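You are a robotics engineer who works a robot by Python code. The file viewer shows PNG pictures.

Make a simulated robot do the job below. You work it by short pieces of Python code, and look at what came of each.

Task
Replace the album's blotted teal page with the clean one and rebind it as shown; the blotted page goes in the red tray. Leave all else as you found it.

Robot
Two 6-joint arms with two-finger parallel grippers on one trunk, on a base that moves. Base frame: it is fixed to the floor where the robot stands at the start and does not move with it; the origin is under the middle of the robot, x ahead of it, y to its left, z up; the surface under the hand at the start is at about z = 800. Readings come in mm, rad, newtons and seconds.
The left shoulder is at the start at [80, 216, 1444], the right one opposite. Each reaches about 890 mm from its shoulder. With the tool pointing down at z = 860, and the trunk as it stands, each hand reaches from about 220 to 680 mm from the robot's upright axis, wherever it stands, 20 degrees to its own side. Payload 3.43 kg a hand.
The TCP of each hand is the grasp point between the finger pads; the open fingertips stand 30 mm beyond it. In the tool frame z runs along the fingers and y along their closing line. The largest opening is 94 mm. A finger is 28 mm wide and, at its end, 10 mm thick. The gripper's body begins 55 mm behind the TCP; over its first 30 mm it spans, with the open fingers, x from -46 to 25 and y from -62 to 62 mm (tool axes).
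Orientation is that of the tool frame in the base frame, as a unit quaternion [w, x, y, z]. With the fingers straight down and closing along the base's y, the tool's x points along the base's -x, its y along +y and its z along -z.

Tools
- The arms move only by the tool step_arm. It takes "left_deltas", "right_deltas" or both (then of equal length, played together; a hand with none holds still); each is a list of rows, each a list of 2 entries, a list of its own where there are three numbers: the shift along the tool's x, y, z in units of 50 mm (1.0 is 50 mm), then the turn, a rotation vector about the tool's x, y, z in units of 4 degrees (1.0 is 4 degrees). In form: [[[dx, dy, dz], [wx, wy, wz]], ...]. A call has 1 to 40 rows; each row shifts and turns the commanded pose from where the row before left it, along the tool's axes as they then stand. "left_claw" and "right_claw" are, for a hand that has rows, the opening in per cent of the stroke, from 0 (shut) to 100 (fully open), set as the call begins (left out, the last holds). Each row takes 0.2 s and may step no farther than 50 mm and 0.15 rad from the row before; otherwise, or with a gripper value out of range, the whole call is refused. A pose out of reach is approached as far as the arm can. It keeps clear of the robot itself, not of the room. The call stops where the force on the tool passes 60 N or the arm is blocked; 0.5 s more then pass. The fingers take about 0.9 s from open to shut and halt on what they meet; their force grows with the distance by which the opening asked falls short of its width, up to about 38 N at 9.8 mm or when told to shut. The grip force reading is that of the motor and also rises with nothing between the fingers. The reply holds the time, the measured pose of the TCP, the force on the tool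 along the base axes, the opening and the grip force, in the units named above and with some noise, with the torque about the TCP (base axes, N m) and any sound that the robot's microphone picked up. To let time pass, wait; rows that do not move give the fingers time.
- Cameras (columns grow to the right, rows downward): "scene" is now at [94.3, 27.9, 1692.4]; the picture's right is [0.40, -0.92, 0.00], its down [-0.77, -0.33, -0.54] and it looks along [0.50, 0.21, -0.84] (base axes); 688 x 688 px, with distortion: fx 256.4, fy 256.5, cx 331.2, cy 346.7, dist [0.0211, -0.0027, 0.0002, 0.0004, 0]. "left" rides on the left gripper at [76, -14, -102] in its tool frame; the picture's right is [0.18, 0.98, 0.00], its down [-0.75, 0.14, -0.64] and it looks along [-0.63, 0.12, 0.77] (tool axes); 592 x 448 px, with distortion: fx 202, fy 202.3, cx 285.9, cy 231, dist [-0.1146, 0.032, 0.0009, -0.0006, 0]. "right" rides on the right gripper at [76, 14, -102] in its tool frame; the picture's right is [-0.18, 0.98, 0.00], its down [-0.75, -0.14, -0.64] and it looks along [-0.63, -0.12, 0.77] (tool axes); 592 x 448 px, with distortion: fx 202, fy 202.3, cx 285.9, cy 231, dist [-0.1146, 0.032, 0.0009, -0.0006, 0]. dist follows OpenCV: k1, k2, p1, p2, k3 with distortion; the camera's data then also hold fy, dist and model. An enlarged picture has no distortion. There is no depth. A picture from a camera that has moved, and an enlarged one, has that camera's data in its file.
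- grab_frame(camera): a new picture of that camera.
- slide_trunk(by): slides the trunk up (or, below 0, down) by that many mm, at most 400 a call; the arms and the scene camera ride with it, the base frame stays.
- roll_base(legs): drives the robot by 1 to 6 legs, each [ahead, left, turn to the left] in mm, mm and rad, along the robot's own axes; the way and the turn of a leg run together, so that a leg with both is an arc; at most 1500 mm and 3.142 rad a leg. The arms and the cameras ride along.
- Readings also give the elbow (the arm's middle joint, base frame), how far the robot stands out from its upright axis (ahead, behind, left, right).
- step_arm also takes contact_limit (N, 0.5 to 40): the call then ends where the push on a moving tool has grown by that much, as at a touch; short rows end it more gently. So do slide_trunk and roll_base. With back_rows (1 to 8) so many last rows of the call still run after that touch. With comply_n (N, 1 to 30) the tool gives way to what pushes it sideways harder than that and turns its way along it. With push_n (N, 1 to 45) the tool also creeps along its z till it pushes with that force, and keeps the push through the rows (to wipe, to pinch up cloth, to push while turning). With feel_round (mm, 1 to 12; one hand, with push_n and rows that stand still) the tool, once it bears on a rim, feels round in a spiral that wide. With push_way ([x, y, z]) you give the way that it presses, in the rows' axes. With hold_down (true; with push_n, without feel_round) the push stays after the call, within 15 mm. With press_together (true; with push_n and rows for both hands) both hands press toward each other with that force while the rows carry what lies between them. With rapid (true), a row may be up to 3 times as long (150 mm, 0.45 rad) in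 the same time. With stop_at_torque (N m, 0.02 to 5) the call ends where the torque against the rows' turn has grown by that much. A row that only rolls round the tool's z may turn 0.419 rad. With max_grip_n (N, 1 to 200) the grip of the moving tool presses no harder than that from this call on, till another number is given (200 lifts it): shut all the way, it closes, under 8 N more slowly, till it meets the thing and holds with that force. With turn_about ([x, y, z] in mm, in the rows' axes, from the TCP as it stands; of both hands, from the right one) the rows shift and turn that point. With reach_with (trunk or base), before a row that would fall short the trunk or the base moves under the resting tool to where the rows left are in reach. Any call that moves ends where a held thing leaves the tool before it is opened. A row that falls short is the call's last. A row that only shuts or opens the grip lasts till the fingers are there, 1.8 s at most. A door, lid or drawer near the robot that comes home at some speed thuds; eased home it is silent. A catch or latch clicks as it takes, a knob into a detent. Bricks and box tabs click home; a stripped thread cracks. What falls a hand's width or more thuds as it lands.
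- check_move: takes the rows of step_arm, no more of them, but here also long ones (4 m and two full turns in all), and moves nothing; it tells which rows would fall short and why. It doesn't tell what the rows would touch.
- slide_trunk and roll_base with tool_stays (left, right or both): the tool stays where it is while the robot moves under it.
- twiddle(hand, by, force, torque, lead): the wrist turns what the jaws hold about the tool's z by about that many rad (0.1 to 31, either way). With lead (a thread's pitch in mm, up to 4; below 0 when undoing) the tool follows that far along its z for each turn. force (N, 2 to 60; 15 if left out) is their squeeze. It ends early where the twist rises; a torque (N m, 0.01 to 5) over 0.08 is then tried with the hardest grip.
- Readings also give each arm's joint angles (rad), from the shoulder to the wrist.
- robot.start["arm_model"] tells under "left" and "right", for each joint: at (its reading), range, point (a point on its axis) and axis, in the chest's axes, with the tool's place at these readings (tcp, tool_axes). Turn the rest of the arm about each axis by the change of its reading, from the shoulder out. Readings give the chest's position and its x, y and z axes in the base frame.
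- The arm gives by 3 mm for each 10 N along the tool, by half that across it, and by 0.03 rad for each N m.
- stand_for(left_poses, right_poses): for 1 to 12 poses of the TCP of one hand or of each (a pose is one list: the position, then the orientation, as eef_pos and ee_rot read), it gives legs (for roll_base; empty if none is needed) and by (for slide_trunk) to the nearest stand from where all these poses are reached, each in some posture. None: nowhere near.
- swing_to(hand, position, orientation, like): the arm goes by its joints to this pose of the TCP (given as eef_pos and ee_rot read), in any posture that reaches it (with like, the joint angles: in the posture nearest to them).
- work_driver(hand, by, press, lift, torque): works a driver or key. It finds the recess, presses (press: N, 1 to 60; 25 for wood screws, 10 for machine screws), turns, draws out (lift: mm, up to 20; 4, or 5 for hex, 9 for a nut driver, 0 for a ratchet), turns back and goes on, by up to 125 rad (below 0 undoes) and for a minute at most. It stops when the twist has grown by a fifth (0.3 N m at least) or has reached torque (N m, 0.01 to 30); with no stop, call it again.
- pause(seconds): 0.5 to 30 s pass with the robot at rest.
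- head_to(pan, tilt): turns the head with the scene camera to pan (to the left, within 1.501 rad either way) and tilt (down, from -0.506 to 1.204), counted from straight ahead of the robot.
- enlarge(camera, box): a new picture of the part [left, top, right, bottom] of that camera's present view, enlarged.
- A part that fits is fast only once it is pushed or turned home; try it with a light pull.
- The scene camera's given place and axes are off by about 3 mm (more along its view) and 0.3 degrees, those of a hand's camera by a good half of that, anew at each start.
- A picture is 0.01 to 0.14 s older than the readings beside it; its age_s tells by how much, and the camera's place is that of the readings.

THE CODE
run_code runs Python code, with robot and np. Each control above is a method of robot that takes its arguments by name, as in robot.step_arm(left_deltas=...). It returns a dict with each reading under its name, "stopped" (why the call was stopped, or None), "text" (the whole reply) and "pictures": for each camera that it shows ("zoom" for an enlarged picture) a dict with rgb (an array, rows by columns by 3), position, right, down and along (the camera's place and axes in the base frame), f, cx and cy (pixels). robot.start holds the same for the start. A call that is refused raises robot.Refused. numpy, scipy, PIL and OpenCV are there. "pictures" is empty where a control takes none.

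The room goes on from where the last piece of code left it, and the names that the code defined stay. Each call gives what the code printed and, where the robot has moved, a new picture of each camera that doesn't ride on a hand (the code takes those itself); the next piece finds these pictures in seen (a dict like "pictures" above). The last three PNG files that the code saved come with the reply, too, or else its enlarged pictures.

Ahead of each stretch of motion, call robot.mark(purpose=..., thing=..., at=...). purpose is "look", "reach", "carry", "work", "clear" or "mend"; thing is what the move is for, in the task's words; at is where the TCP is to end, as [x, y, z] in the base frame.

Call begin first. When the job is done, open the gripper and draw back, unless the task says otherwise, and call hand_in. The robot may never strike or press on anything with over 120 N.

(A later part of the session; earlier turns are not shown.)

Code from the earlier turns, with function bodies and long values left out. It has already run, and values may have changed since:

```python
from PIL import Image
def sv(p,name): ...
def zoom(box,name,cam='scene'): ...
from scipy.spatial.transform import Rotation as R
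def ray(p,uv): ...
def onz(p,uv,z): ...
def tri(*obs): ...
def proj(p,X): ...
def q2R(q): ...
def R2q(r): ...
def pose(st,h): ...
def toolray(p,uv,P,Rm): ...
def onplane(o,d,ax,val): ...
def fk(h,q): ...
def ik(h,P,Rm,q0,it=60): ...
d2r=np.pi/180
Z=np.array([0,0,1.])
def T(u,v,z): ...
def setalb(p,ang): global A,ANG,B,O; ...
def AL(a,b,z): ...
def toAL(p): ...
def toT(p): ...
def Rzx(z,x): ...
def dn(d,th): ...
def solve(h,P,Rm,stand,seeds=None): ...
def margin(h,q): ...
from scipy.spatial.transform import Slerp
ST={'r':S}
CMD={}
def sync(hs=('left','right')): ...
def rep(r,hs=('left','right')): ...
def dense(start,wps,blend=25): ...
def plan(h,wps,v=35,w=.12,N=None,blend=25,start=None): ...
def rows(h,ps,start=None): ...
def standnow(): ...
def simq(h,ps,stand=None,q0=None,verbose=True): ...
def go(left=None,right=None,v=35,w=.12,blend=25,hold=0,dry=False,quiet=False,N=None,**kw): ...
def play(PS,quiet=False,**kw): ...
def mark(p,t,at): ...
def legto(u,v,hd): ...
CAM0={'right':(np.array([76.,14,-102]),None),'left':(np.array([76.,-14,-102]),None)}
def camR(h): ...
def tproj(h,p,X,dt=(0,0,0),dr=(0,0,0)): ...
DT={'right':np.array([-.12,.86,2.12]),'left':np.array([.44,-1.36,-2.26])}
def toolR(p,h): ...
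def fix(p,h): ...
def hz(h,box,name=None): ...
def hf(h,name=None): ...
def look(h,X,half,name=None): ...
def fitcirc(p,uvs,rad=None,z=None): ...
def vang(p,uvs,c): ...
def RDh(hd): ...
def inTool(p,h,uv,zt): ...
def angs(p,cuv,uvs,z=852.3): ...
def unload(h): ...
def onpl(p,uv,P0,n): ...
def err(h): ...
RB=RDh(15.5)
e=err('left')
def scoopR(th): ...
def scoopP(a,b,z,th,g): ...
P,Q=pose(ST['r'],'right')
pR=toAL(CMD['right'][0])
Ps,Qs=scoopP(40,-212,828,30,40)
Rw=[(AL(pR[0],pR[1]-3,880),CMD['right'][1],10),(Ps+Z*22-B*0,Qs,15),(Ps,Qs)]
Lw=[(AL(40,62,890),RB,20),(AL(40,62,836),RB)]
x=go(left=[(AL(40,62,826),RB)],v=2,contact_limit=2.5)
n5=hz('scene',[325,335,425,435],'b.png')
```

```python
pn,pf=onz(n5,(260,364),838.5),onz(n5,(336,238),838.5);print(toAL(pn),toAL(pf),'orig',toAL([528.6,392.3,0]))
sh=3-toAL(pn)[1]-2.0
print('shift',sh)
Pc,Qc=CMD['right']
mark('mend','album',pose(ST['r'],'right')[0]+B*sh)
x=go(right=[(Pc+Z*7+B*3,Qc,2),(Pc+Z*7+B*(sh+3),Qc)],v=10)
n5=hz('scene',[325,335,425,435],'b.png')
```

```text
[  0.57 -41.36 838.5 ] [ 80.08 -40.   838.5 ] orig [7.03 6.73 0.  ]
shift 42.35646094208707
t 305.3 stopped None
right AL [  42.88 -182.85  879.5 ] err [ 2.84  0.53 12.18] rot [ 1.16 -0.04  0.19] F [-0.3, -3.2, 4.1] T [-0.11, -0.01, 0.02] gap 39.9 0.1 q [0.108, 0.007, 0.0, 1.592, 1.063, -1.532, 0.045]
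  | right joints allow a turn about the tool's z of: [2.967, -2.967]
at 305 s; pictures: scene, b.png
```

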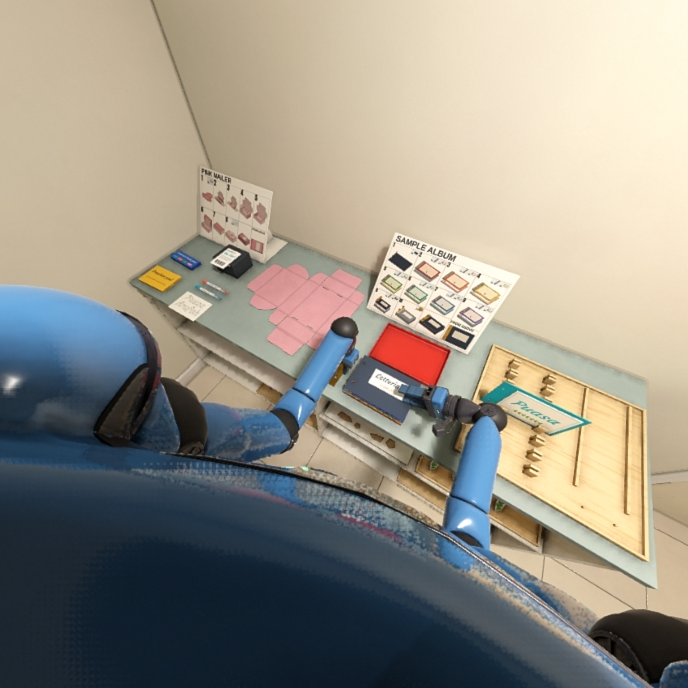

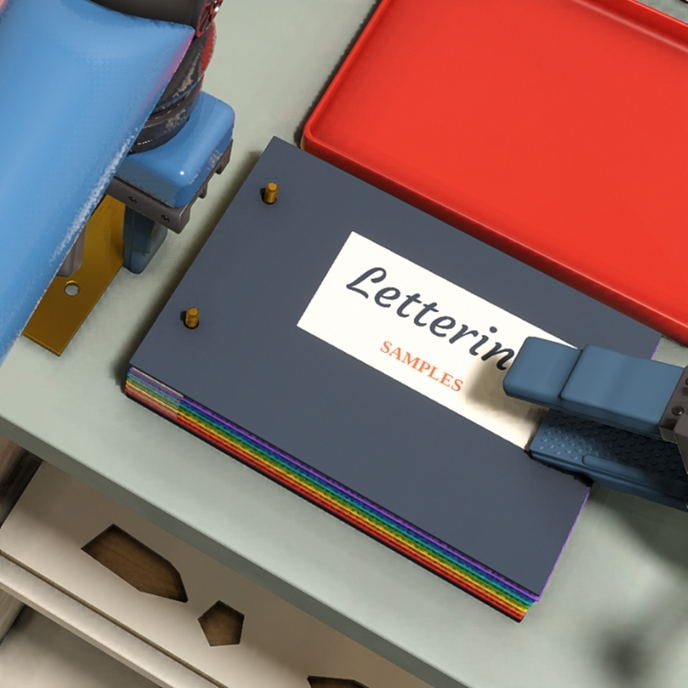

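```python
pn,pf=onz(n5,(191,323),838.5),onz(n5,(269,199),838.5);print(toAL(pn),toAL(pf))
cs=[toAL(onz(n5,uv,838.5)) for uv in [(130,366),(275,137),(537,596),(662,339)]];print(np.array(cs))
_play=play
def play(PS,quiet=False,**kw):
    r=_play(PS,quiet,**kw)
    if r['stopped']: sync()
    return r
sync()
BARPARK=pose(ST['r'],'left')
def pinchR(phi): return Rzx(A,dn(B,phi))
PL=CMD['left'][0]
Lw=[(PL+Z*45,RB,20),(AL(-60,30,905),Slerp([0,1],R.concatenate([RB,pinchR(11)]))(.45),60),(AL(-110,-70,880),pinchR(11),30),(AL(-90,-85,846),pinchR(11))]
Ps,Qs=scoopP(40,-214,829,30,40)
PR=CMD['right'][0]
Rw=[(PR+Z*10,CMD['right'][1],4),(Ps+Z*29,Qs,8),(Ps,Qs)]
go(left=Lw,right=Rw,dry=True)
q=np.array(ST['r']['left_joint angles'])
for P,Q in plan('left',Lw):
    q,_,_=simq('left',[(P,Q)],q0=q,verbose=False)
    cs=np.array([P+Q.apply([x,y,z]) for x in(-46,25) for y in (-62,62) for z in (-55,-85)]+[P+Q.apply([x,y,30]) for x in(-14,14) for y in (-30,30)]+[P+Q.apply([76,-14,-102])])
    ca=np.array([toAL(c) for c in cs]);m=ca[:,0]>-80
    print(toAL(P),q,'low over table',ca[m,2].min().round(0) if m.any() else None)
```

```text
[  1.91  -3.8  838.5 ] [ 82.07  -2.13 838.5 ]
[[ -33.14    9.18  838.5 ]
 [ 115.56   12.97  838.5 ]
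 [ -28.5  -198.67  838.5 ]
 [ 117.7  -197.3   838.5 ]]
left n 21 maxerr 0.0 margin 0.18 maxdq 0.15 qend [-1.11 -0.41  0.    1.51 -1.89 -1.02  0.75]
right n 21 maxerr 0.0 margin 0.35 maxdq 0.02 qend [ 0.23  0.    0.    1.54  1.05 -1.62 -0.05]
left hand would fall short: row 18, 19 (row 18: the arm would meet the robot's body; short by 13.0 mm and 0.122 rad; no clear posture reaches the last pose from here; it does with the base -71.0 mm ahead and 71.0 to the left; it does with the tool turned by [-0.07, 0.244, -0.052] rad about the base axes; with reach_with the robot looks for a place from which the rows are in reach)
[ 42.48  62.11 838.54] [-0.12  0.21  0.    1.55 -0.   -1.75 -0.05] low over table 808.0
[ 41.59  61.83 863.79] [-0.12  0.21  0.    1.62 -0.   -1.82 -0.05] low over table 834.0
[ 28.69  57.79 879.07] [-0.16  0.14  0.    1.76 -0.06 -1.82 -0.08] low over table 846.0
[ 15.45  53.64 882.99] [-0.2   0.06  0.    1.86 -0.12 -1.76 -0.12] low over table 848.0
[  2.21  49.49 886.85] [-0.24 -0.02  0.    1.95 -0.18 -1.69 -0.15] low over table 849.0
[-11.03  45.34 890.71] [-0.29 -0.1   0.    2.02 -0.25 -1.61 -0.17] low over table 851.0
[-23.93  40.93 894.3 ] [-0.34 -0.18  0.    2.08 -0.31 -1.52 -0.18] low over table 853.0
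[-35.72  35.6  896.98] [-0.4  -0.26  0.    2.12 -0.38 -1.42 -0.18] low over table 854.0
[-46.36  29.35 898.71] [-0.47 -0.33  0.    2.15 -0.47 -1.32 -0.15] low over table 855.0
[-55.85  22.18 899.51] [-0.54 -0.39  0.    2.16 -0.57 -1.23 -0.1 ] low over table 855.0
[-64.2   14.08 899.37] [-0.62 -0.44  0.    2.15 -0.68 -1.14 -0.03] low over table 855.0
[-71.39   5.05 898.28] [-0.71 -0.48  0.    2.12 -0.81 -1.08  0.06] low over table 854.0
[-77.42  -4.92 896.25] [-0.79 -0.51  0.    2.08 -0.96 -1.03  0.16] low over table 853.0
[-82.73 -15.47 893.63] [-0.88 -0.53  0.    2.03 -1.11 -1.01  0.26] low over table 851.0
[-88.02 -26.04 890.99] [-0.96 -0.54  0.    1.97 -1.25 -1.    0.36] low over table 850.0
[-93.3  -36.61 888.35] [-1.02 -0.54  0.    1.91 -1.4  -1.    0.45] low over table 849.0
[-98.59 -47.18 885.71] [-1.08 -0.54  0.    1.84 -1.53 -1.02  0.52] low over table 848.0
[-103.57  -57.98  882.55] [-1.13 -0.53  0.    1.77 -1.66 -1.03  0.59] low over table 847.0
[-104.77  -71.61  872.96] [-1.15 -0.49  0.    1.66 -1.81 -1.04  0.66] low over table 840.0
[-94.  -82.  852.8] [-1.12 -0.43  0.    1.55 -1.87 -1.02  0.73] low over table 821.0
[-90. -85. 846.] [-1.11 -0.41  0.    1.51 -1.89 -1.02  0.75] low over table 814.0
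at 305 s; pictures: scene
```

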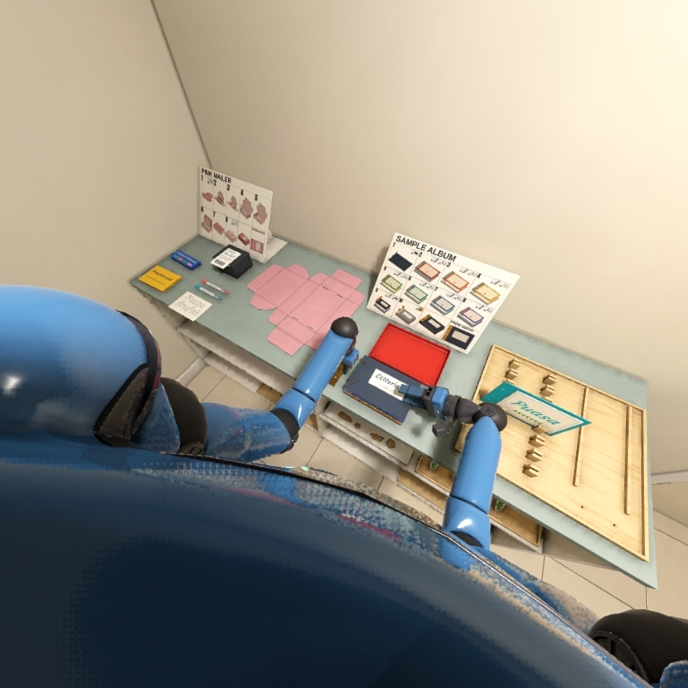

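```python
setalb(AL(1.9,-3.4,0),15.9*d2r)
print('table edge a',539.5-toT(O)[0])
def pinchR(phi,yaw=0):
    return R.from_rotvec(-A*phi*d2r)*R.from_rotvec(-Z*yaw*d2r)*Rzx(A,B)
print(pinchR(11).apply([[1,0,0],[0,1,0]])@np.c_[A,B,Z])
for yaw in (0,10,15,20):
  for a,b in ((-72,-85),(-85,-85),(-72,-70)):
    Lw=[(PL+Z*45,RB,20),(AL(-50,30,905),Slerp([0,1],R.concatenate([RB,pinchR(11,yaw)]))(.5),60),(AL(a-5,b+10,880),pinchR(11,yaw),20),(AL(a,b,846),pinchR(11,yaw))]
    print(yaw,a,b,robot.check_move(left_deltas=rows('left',plan('left',Lw)))['text'][:130])
lf=hf('left','a.png')
for uv in [(133,290),(432,315),(148,247),(420,268)]:
    o=CAM0['left'][0]+DT['left'];d=toolR(lf,'left').inv().apply(ray(lf,uv)[1]);print([onplane(o,d,0,xx) for xx in (17,22)])
```

```text
table edge a -74.1240634747976
[[-0.    0.98 -0.19]
 [-0.    0.19  0.98]]
0 -72 -85 every row is in reach
0 -85 -85 left hand would fall short: row 19, 20, 21 (row 19: the arm would meet the robot's body; short by 5.0 mm and 0.035 rad; no clear p
0 -72 -70 every row is in reach
10 -72 -85 every row is in reach
10 -85 -85 every row is in reach
10 -72 -70 every row is in reach
15 -72 -85 every row is in reach
15 -85 -85 every row is in reach
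15 -72 -70 every row is in reach
20 -72 -85 every row is in reach
20 -85 -85 every row is in reach
20 -72 -70 left hand would fall short: row 21 (row 21: joint 4 at its end (1 is at the shoulder); short by 5.0 mm and 0.052 rad; another post
[array([ 17.  , -52.49, -71.17]), array([ 22.  , -49.36, -73.95])]
[array([ 17.  ,  52.94, -69.75]), array([ 22.  ,  47.19, -72.65])]
[array([ 17.  , -56.8 , -52.99]), array([ 22.  , -53.31, -57.31])]
[array([ 17.  ,  61.16, -45.34]), array([ 22.  ,  54.72, -50.3 ])]
at 305 s; pictures: scene, a.png
```

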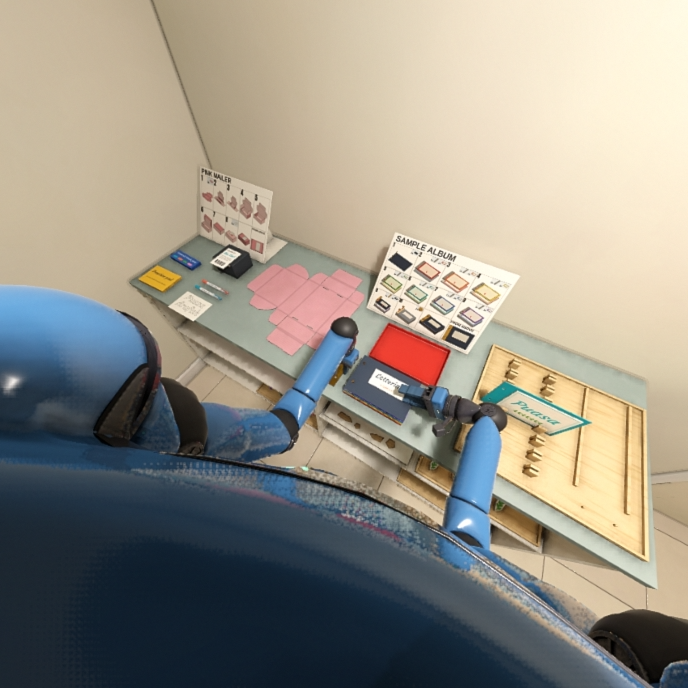

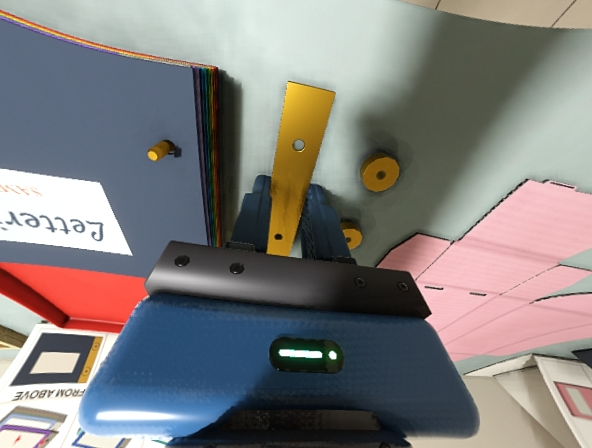

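```python
YAW=5
Ps,Qs=scoopP(40,-210,829,30,40)
mark('clear','brass bar',PL+Z*45)
x=play({'left':[CMD['left']],'right':[(PR+Z*4,CMD['right'][1])]},left_claw=40,quiet=True)
Lw=[(PL+Z*45,RB,20),(AL(-50,30,905),Slerp([0,1],R.concatenate([RB,pinchR(11,YAW)]))(.5),60),(AL(-77,-75,880),pinchR(11,YAW),20),(AL(-73,-85,846),pinchR(11,YAW))]
Rw=[(PR+Z*12,CMD['right'][1],4),(Ps+Z*31,Qs,8),(Ps,Qs)]
go(left=Lw,right=Rw,dry=True)
mark('reach','pages above the teal page',Ps)
x=go(left=Lw,right=Rw,w=.13)
s0=look('right',AL(15,-196,828),55,'a.png')
l0=look('left',AL(-34,-30,830),80,'b.png')
n5=hz('scene',[325,335,445,455],'c.png')
```

```text
left n 21 maxerr 0.0 margin 0.18 maxdq 0.19 qend [-0.98 -0.39  0.    1.49 -2.05 -0.86  0.85]
right n 21 maxerr 0.0 margin 0.34 maxdq 0.01 qend [ 0.23  0.02  0.    1.53  1.04 -1.63 -0.06]
every row is in reach
t 311.4 stopped None
left AL [-73.54 -83.74 846.8 ] err [-0.87  1.07  0.8 ] rot [-0.14 -0.12  0.24] F [0.2, -0.1, 0.0] T [0.05, -0.03, 0.0] gap 37.7 0.1 q [-0.983, -0.396, 0.0, 1.492, -2.047, -0.871, 0.852]
right AL [  39.66 -223.29  860.  ] err [-1.06  2.5  -1.32] rot [ 0.35  0.24 -0.13] F [-0.1, -0.7, 0.2] T [0.02, -0.01, -0.02] gap 40.1 0.0 q [0.227, 0.024, 0.0, 1.513, 1.051, -1.618, -0.061]
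  | left joints allow a turn about the tool's z of: [3.84, -2.094]
  | right joints allow a turn about the tool's z of: [2.967, -2.793]
at 311 s; pictures: scene, a.png, b.png, c.png
```

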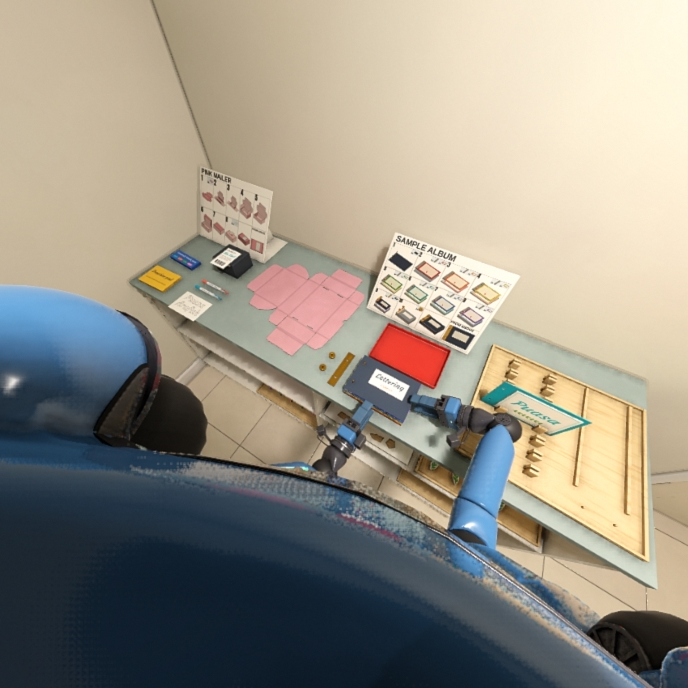

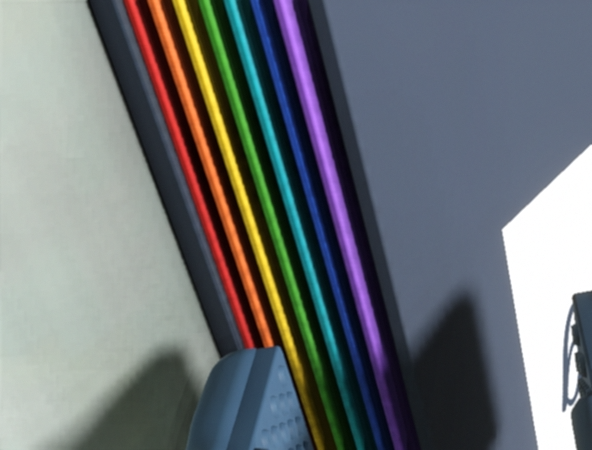

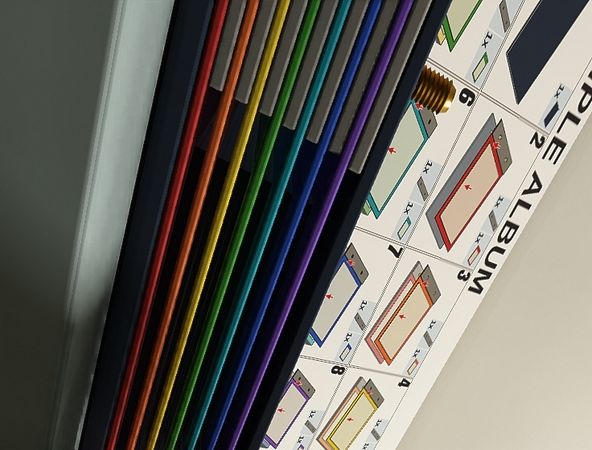

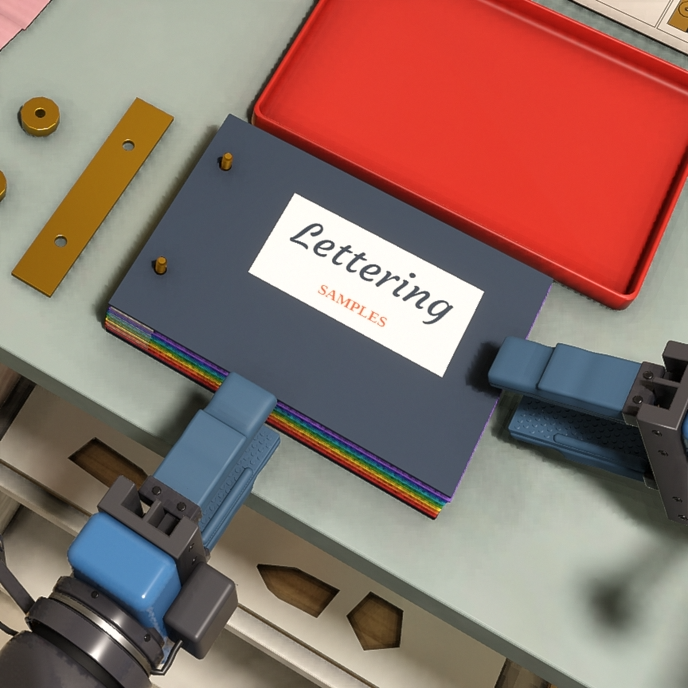

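```python
from scipy.ndimage import map_coordinates
def rect(p,P0,ex,ey,xs,ys):
    X=P0+xs[None,:,None]*ex+ys[:,None,None]*ey
    uv=proj(p,X.reshape(-1,3));im=np.stack([map_coordinates(p['rgb'][...,k].astype(float),[uv[:,1],uv[:,0]],order=1) for k in range(3)],-1)
    return im.reshape(len(ys),len(xs),3)
from PIL import ImageDraw
def rectimg(p,P0,ex,ey,x0,x1,y0,y1,s,name,gam=.6,step=5):
    xs=np.arange(x0,x1,np.sign(x1-x0)/s);ys=np.arange(y0,y1,np.sign(y1-y0)/s)
    im=Image.fromarray((255*(rect(p,P0,ex,ey,xs,ys)/255)**gam).astype(np.uint8));d=ImageDraw.Draw(im)
    for y in range(int(np.ceil(min(y0,y1)/step))*step,int(max(y0,y1))+1,step):
        v=abs(y-y0)*s;d.line([(0,v),(14,v)],fill='white');d.text((16,v-5),str(y),fill='white')
    for x in range(int(np.ceil(min(x0,x1)/step/2))*step*2,int(max(x0,x1))+1,step*2):
        u=abs(x-x0)*s;d.line([(u,0),(u,10)],fill='white');d.text((u+2,10),str(x),fill='white')
    im.save(name)
l1=look('left',AL(-34,-5,825),55)
rectimg(l1,AL(-34,0,0),B,Z,20,-45,858,795,12,'a.png')
s1=look('right',AL(22,-196,828),32,'b.png')
rectimg(s1,AL(0,-196,0),A,Z,0,50,850,800,14,'c.png')
print(toAL(l1['position']),toAL(s1['position']))
```

```text
[-172.75   -3.77  815.14] [ -36.28 -301.88  922.9 ]
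at 311 s; pictures: a.png, b.png, c.png
```

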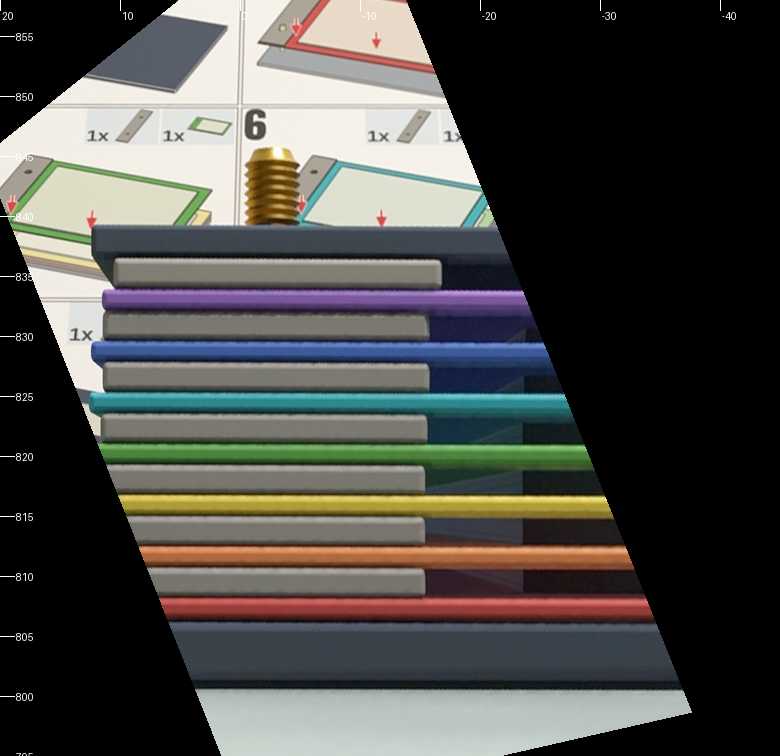

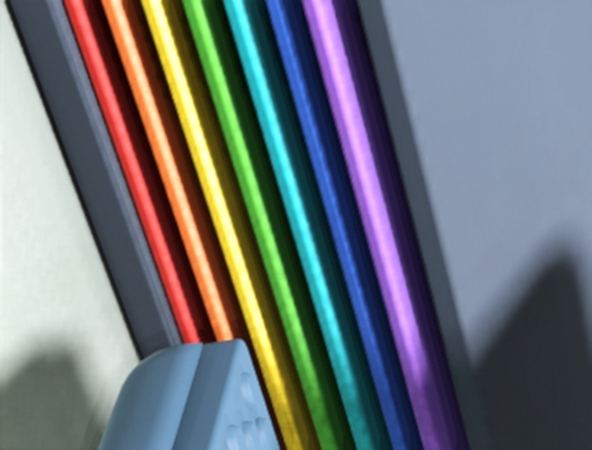

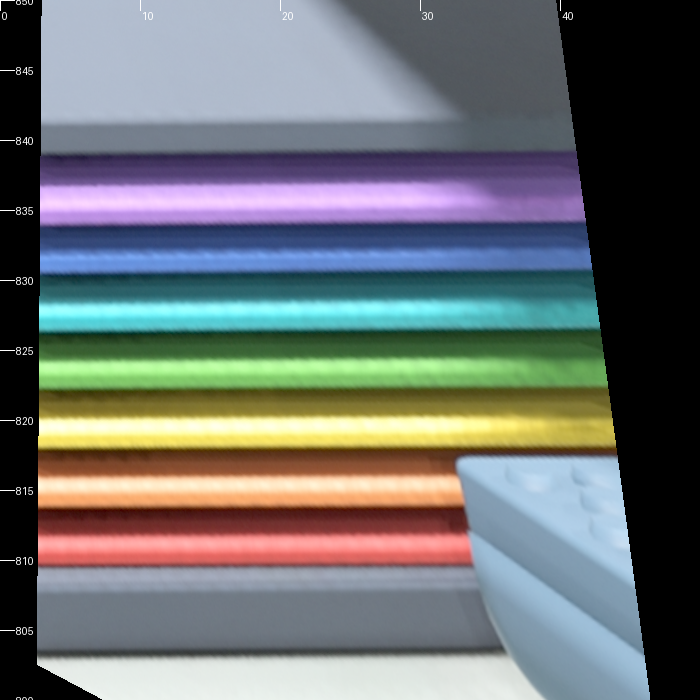

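```python
for n,uv,z in [('near post',(160,271),838.5),('far post',(226,167),838.5),('cover nl',(107,305),838.5),('cover fl',(230,114),838.5),('cover nr',(447,497),838.5),('cover fr',(552,282),838.5),('back nr',(437,518),800)]:
    print(n,toAL(onz(n5,uv,z)))
n6=look('scene',AL(20,-200,828),18,'a.png')
def Lpt(h='right',sx=1,sy=-1):
    P,Q=pose(ST['r'],h);g=ST['r'][h+'_finger_gap'];return P+Q.apply([sx*13.5,sy*g/2,30])
print('L',toAL(Lpt()),proj(n6,Lpt()),proj(n6,[AL(a,-196,838.5) for a in (-34,0,20)]))
rectimg(n6,AL(0,0,838.5),-B,A,170,240,60,-40,7,'b.png',gam=.8)
l2=hf('left','c.png')
```

```text
near post [ -0.68  -0.84 838.5 ]
far post [ 80.02  -0.62 838.5 ]
cover nl [-35.17  14.23 838.5 ]
cover fl [114.17  14.94 838.5 ]
cover nr [ -33.3  -193.97  838.5 ]
cover fr [ 113.46 -194.79  838.5 ]
back nr [ -31.61 -197.02  800.  ]
L [  26.12 -207.08  827.78] [[400.94 344.79]] [[241.02 553.14]
 [311.18 406.57]
 [351.19 323.  ]]
at 311 s; pictures: a.png, b.png, c.png
```

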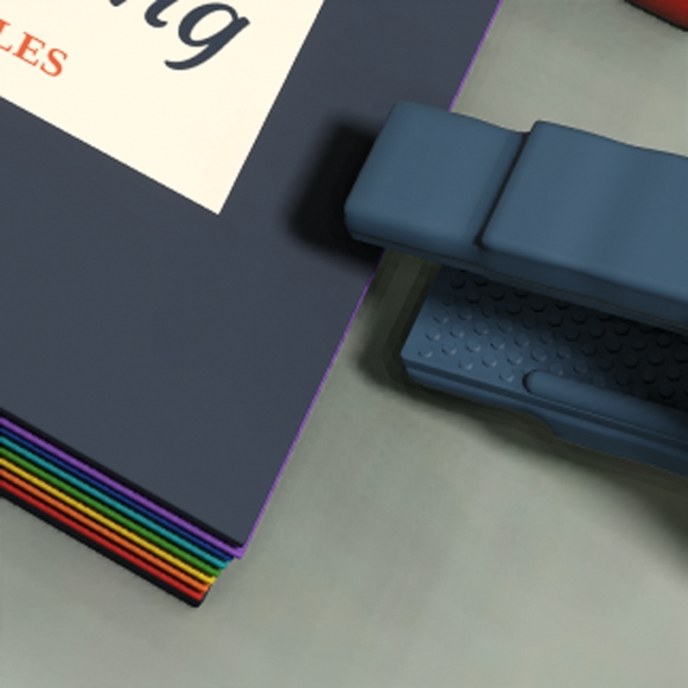

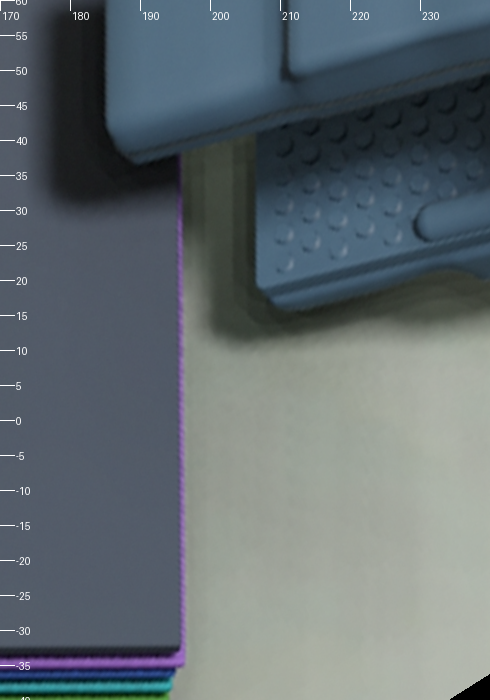

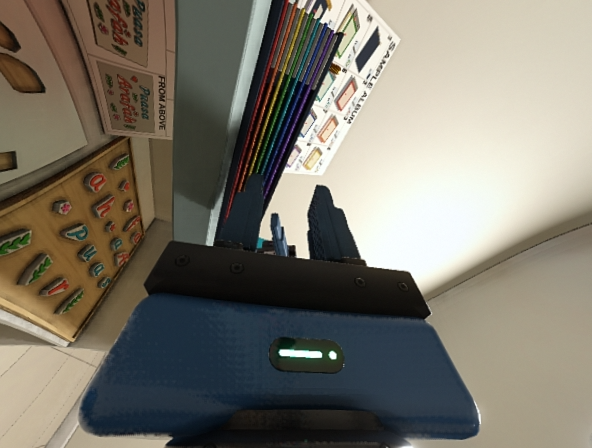

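```python
mark('reach','blue page edge',pose(ST['r'],'right')[0]+B*13)
Pc,Qc=CMD['right']
x=go(right=[(Pc+B*9-Z*.5,Qc)],v=4)
s1=look('right',AL(22,-196,828),25,'b.png')
rectimg(s1,AL(0,-195,0),A,Z,10,45,845,812,18,'c.png')
n6=look('scene',AL(20,-200,828),18)
rectimg(n6,AL(0,0,828),-B,A,180,220,50,-40,8,'a.png',gam=.8)
print(toAL(Lpt()))
```

```text
t 312.6 stopped None
right AL [  39.28 -214.76  858.8 ] err [-1.3   1.94 -2.02] rot [ 0.35  0.24 -0.13] F [-0.3, -0.3, 0.2] T [0.02, -0.02, 0.02] gap 40.1 0.0 q [0.201, 0.023, 0.0, 1.515, 1.052, -1.595, -0.049]
  | right joints allow a turn about the tool's z of: [2.967, -2.967]
[  25.74 -198.55  826.58]
at 313 s; pictures: scene, b.png, c.png, a.png
```

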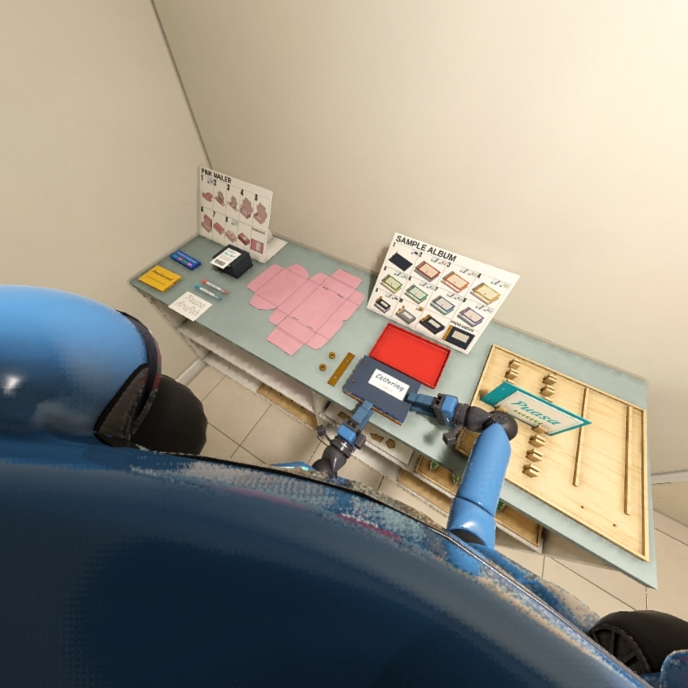

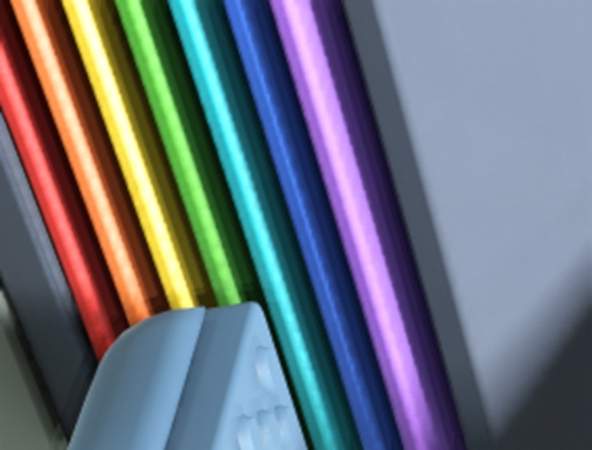

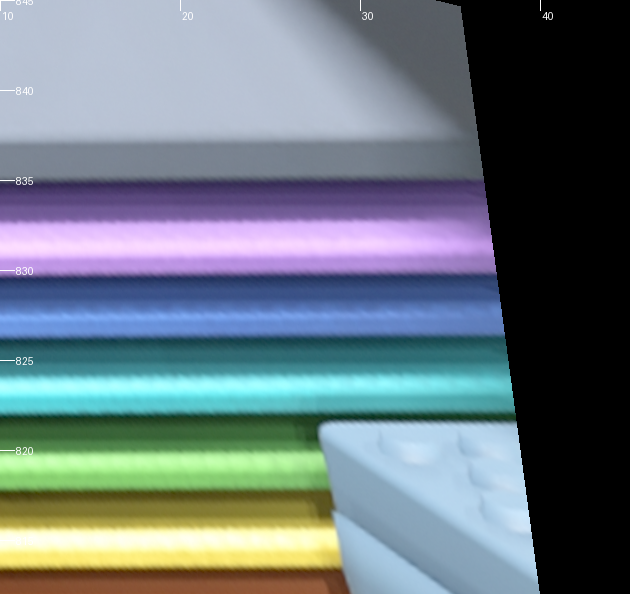

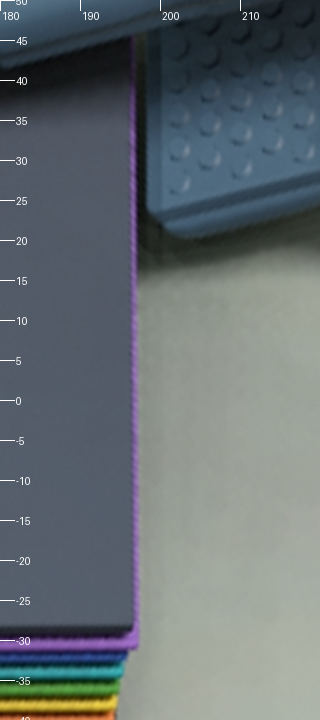

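```python
def edgeview():
    s1=look('right',AL(22,-196,828),22,'b.png')
    rectimg(s1,AL(0,-195,0),A,Z,15,42,845,815,22,'c.png')
    n6=look('scene',AL(20,-200,828),18)
    rectimg(n6,AL(0,0,828),-B,A,180,215,50,-40,8,'a.png',gam=.8)
    print('L',toAL(Lpt()))
    return s1
Pc,Qc=CMD['right']
x=go(right=[(Pc+B*2.8+Z*1.3,Qc)],v=2)
s1=edgeview()
```

```text
t 313.5 stopped None
right AL [  39.57 -212.66  859.2 ] err [-0.83  1.35 -2.92] rot [ 0.2   0.16 -0.03] F [0.9, -0.9, 0.3] T [-0.06, -0.02, 0.01] gap 40.1 0.3 q [0.194, 0.021, 0.0, 1.52, 1.052, -1.59, -0.04]
  | right joints allow a turn about the tool's z of: [2.967, -2.967]
L [  26.02 -196.56  826.92]
at 314 s; pictures: scene, b.png, c.png, a.png
```

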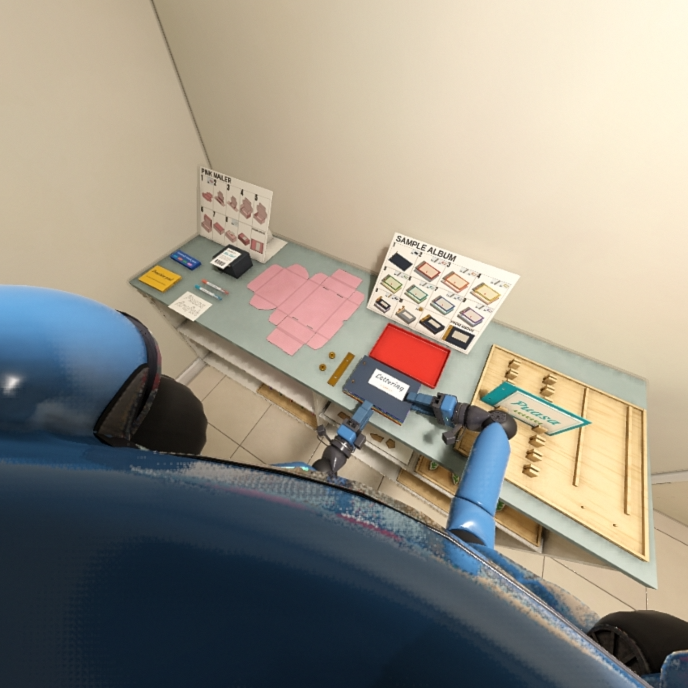

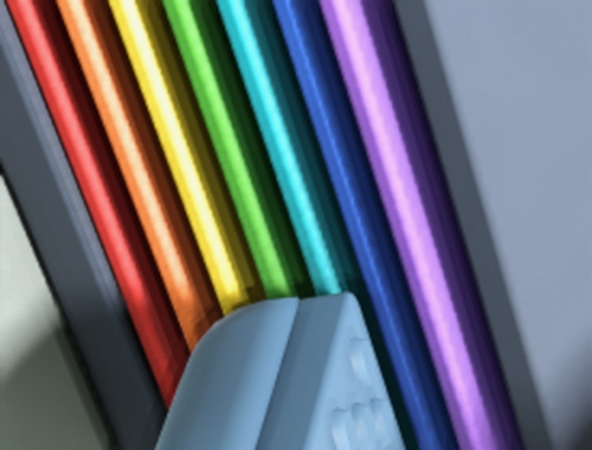

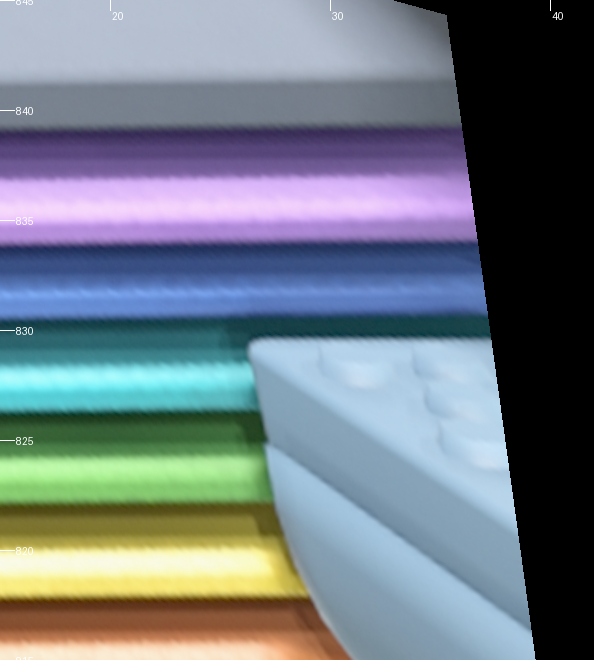

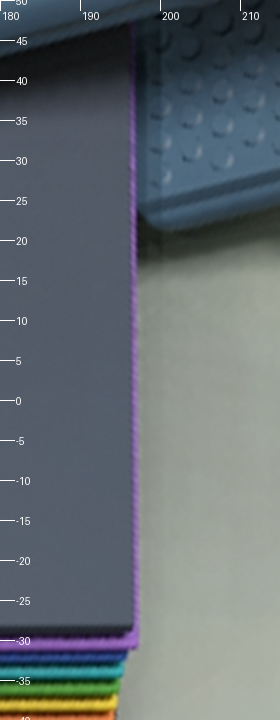

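```python
Pc,Qc=CMD['right']
mark('work','pages above the teal page',pose(ST['r'],'right')[0]+B*6+Z*10)
x=go(right=[(Pc+B*1.2-Z*.1,Qc,.3),(Pc+B*6.4+Z*10,Qc)],v=1.8,contact_limit=4)
s1=look('right',AL(22,-192,834),35,'b.png')
l1=look('left',AL(-34,-40,830),75,'a.png')
n6=look('scene',AL(0,-170,828),25,'c.png')
```

```text
t 315.6 stopped None
right AL [  39.83 -206.28  870.1 ] err [-0.58  1.39 -2.02] rot [ 0.1   0.14 -0.03] F [0.9, -1.8, -0.9] T [-0.12, -0.01, 0.02] gap 40.3 0.7 q [0.175, 0.016, 0.0, 1.562, 1.051, -1.593, 0.0]
  | right joints allow a turn about the tool's z of: [2.967, -2.967]
at 316 s; pictures: scene, b.png, a.png, c.png
```

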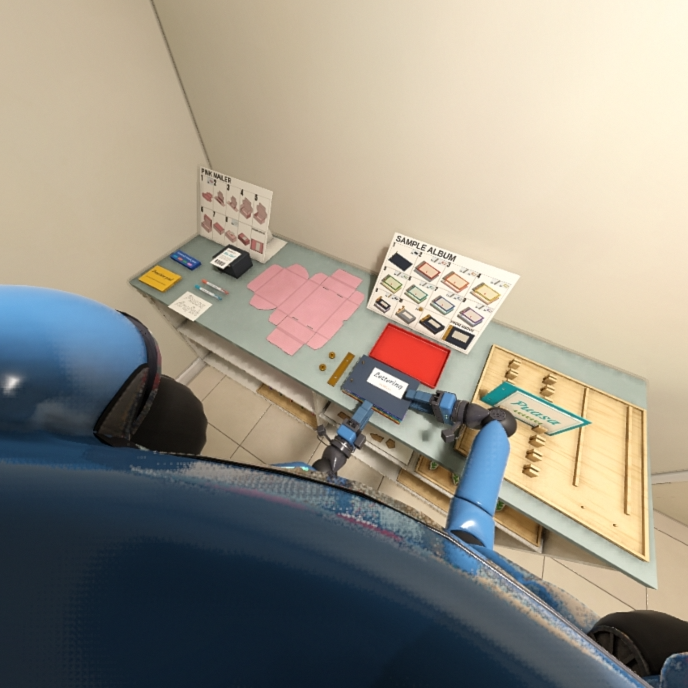

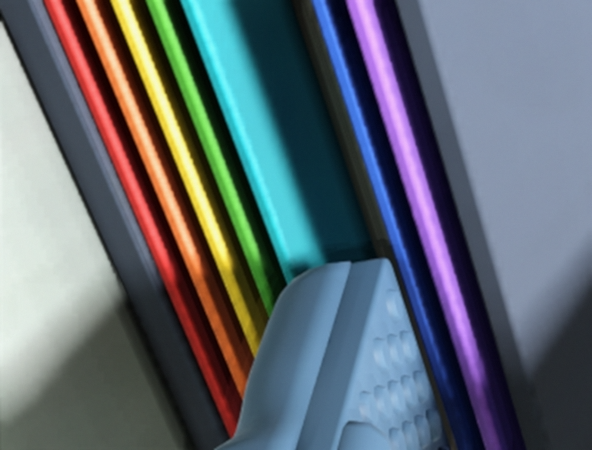

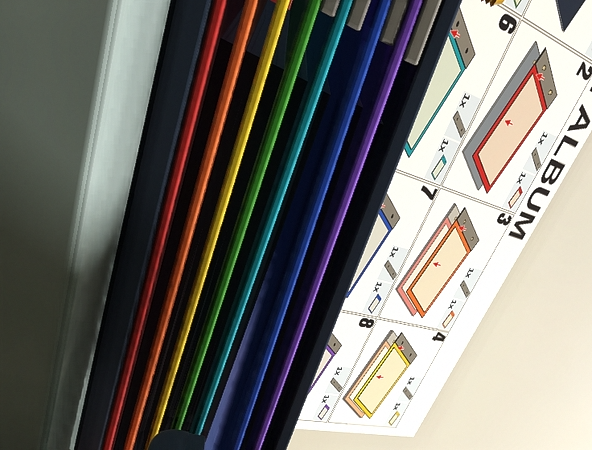

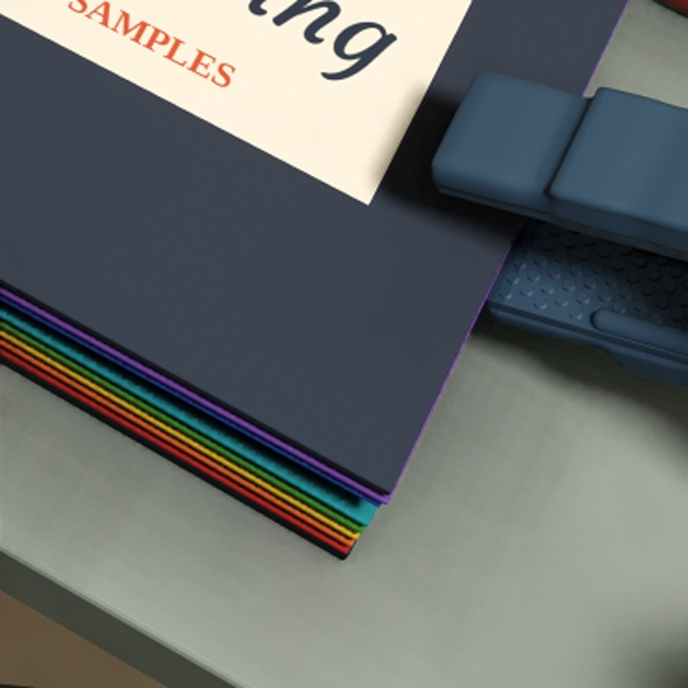

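```python
l1=look('left',AL(-34,-5,828),55)
rectimg(l1,AL(-34,0,0),B,Z,25,-45,858,795,11,'a.png')
n6=look('scene',AL(20,-195,838),18)
rectimg(n6,AL(0,0,840),-B,A,175,215,50,-40,8,'b.png',gam=.8)
n7=look('scene',AL(40,0,838),22)
rectimg(n7,AL(0,0,838.5),-B,A,-25,25,120,-40,5,'c.png',gam=.8)
print(toAL(Lpt()),toAL(l1['position']))
```

```text
[  26.27 -190.29  837.71] [-172.61   -4.01  815.04]
at 316 s; pictures: a.png, b.png, c.png
```

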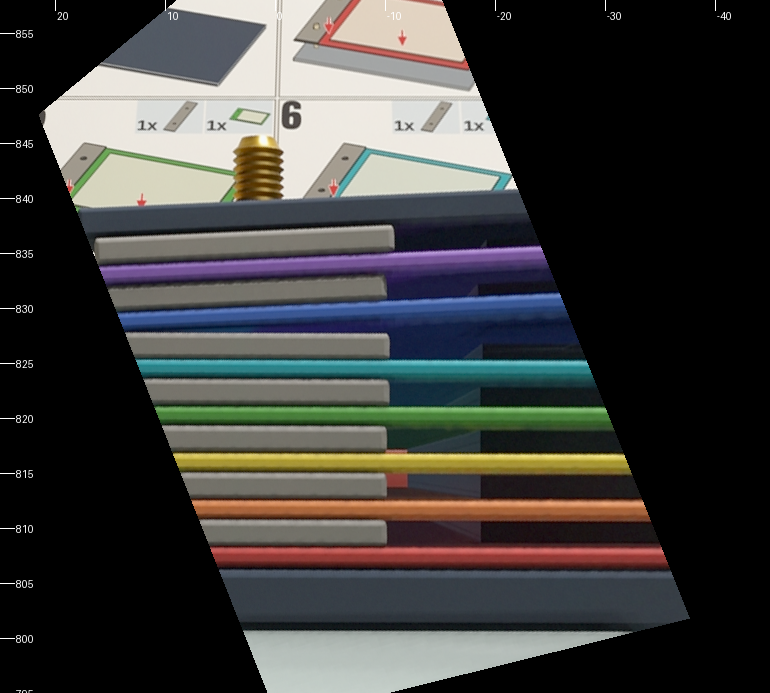

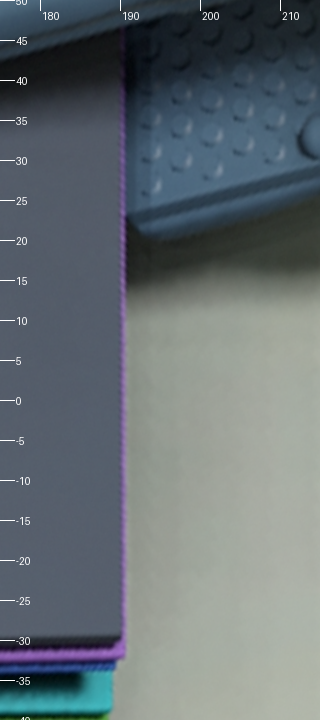

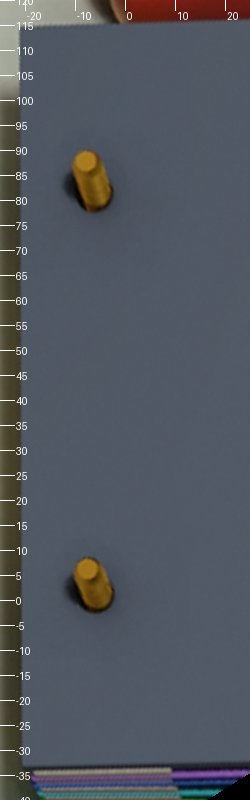

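```python
Pc,Qc=CMD['right']
W=[]
for dz in np.linspace(0,33,7)[1:]:
    arc=208*(np.cos(np.arcsin(9.6/208))-np.cos(np.arcsin((9.6+dz)/208)))
    W.append((Pc+Z*dz+B*(arc+.1*dz),Qc,2))
mark('work','pages above the teal page',pose(ST['r'],'right')[0]+B*7.5+Z*33)
x=go(right=W,v=4)
s1=look('right',Lpt(),35,'b.png')
l1=look('left',AL(-34,-45,836),95,'a.png')
n6=hz('scene',[325,335,445,455],'c.png')
```

```text
t 318.1 stopped None
right AL [  40.2  -199.11  904.7 ] err [-0.13  1.19 -0.42] rot [ 0.2   0.16 -0.03] F [-0.3, 0.0, -1.1] T [-0.03, -0.01, -0.02] gap 40.1 0.3 q [0.155, 0.012, 0.0, 1.669, 1.054, -1.627, 0.099]
  | right joints allow a turn about the tool's z of: [2.793, -2.967]
at 318 s; pictures: scene, b.png, a.png, c.png
```

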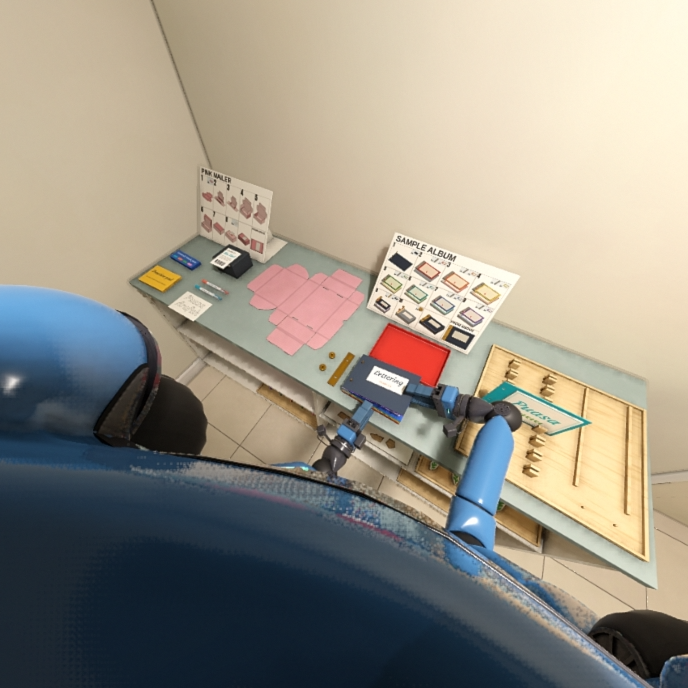

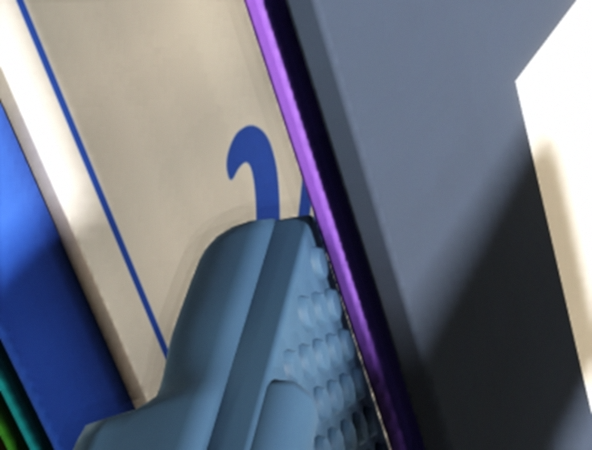

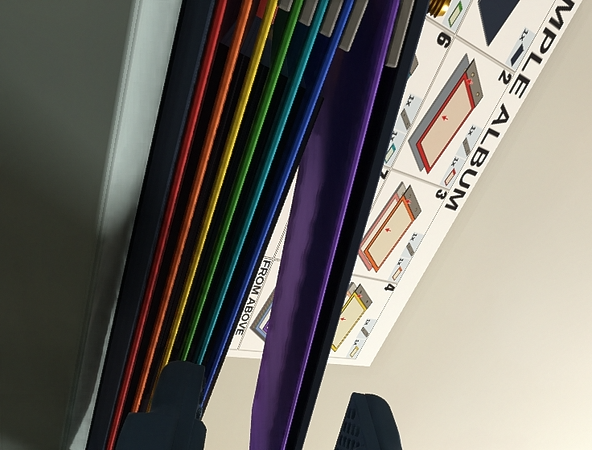

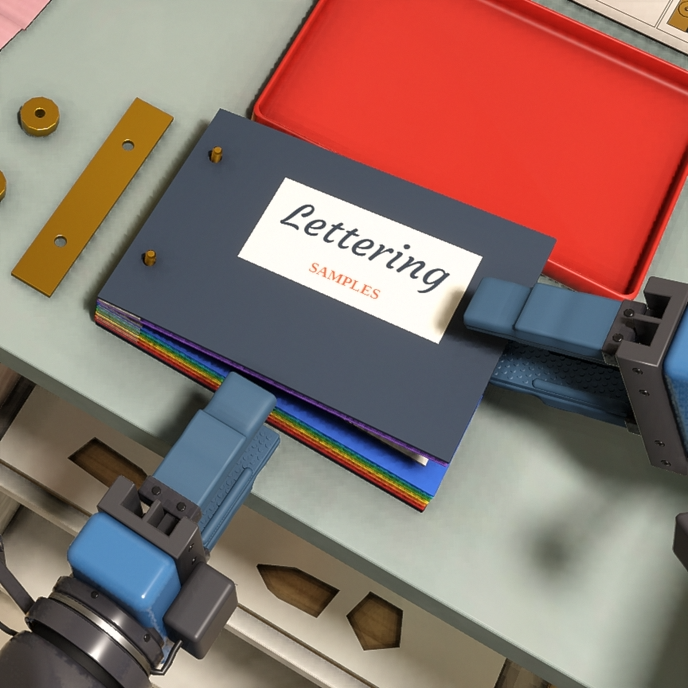

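```python
def Lgoal(b,z,th=30):
    # command that puts the visible lower pad corner at (b,z), allowing for the standing offset
    P,Q=scoopP(40,b,z,th,40);return P-ROFF,Q
ROFF=B*1.4-Z*1.6
print(toAL(CMD['right'][0]),toAL(Lgoal(-183,872)[0]))
mark('mend','blue page edge',scoopP(40,-195,826,30,40)[0])
x=go(right=[Lgoal(-186.3,857)+(5,),Lgoal(-188.3,842)+(3,),Lgoal(-195.5,831)+(2,),Lgoal(-195.5,825.8)],v=5)
def edgeview(b=-189.5):
    s1=look('right',AL(22,b,828),22,'b.png')
    rectimg(s1,AL(0,b,0),A,Z,15,42,845,812,20,'c.png')
    n6=look('scene',AL(20,-200,828),18)
    rectimg(n6,AL(0,0,828),-B,A,175,210,50,-40,8,'a.png',gam=.8)
    print('L',toAL(Lpt()))
    return s1
s1=edgeview()
```

```text
[  40.   -200.29  905.12] [  40.   -200.38  905.92]
t 320.7 stopped None
right AL [  39.65 -213.1   857.2 ] err [-0.28 -0.3  -2.52] rot [ 0.35  0.24 -0.13] F [-0.2, -0.3, 0.3] T [-0.01, 0.02, 0.02] gap 39.9 0.0 q [0.194, 0.023, 0.0, 1.513, 1.052, -1.588, -0.047]
  | right joints allow a turn about the tool's z of: [2.967, -2.967]
L [  26.11 -196.84  825.07]
at 321 s; pictures: scene, b.png, c.png, a.png
```

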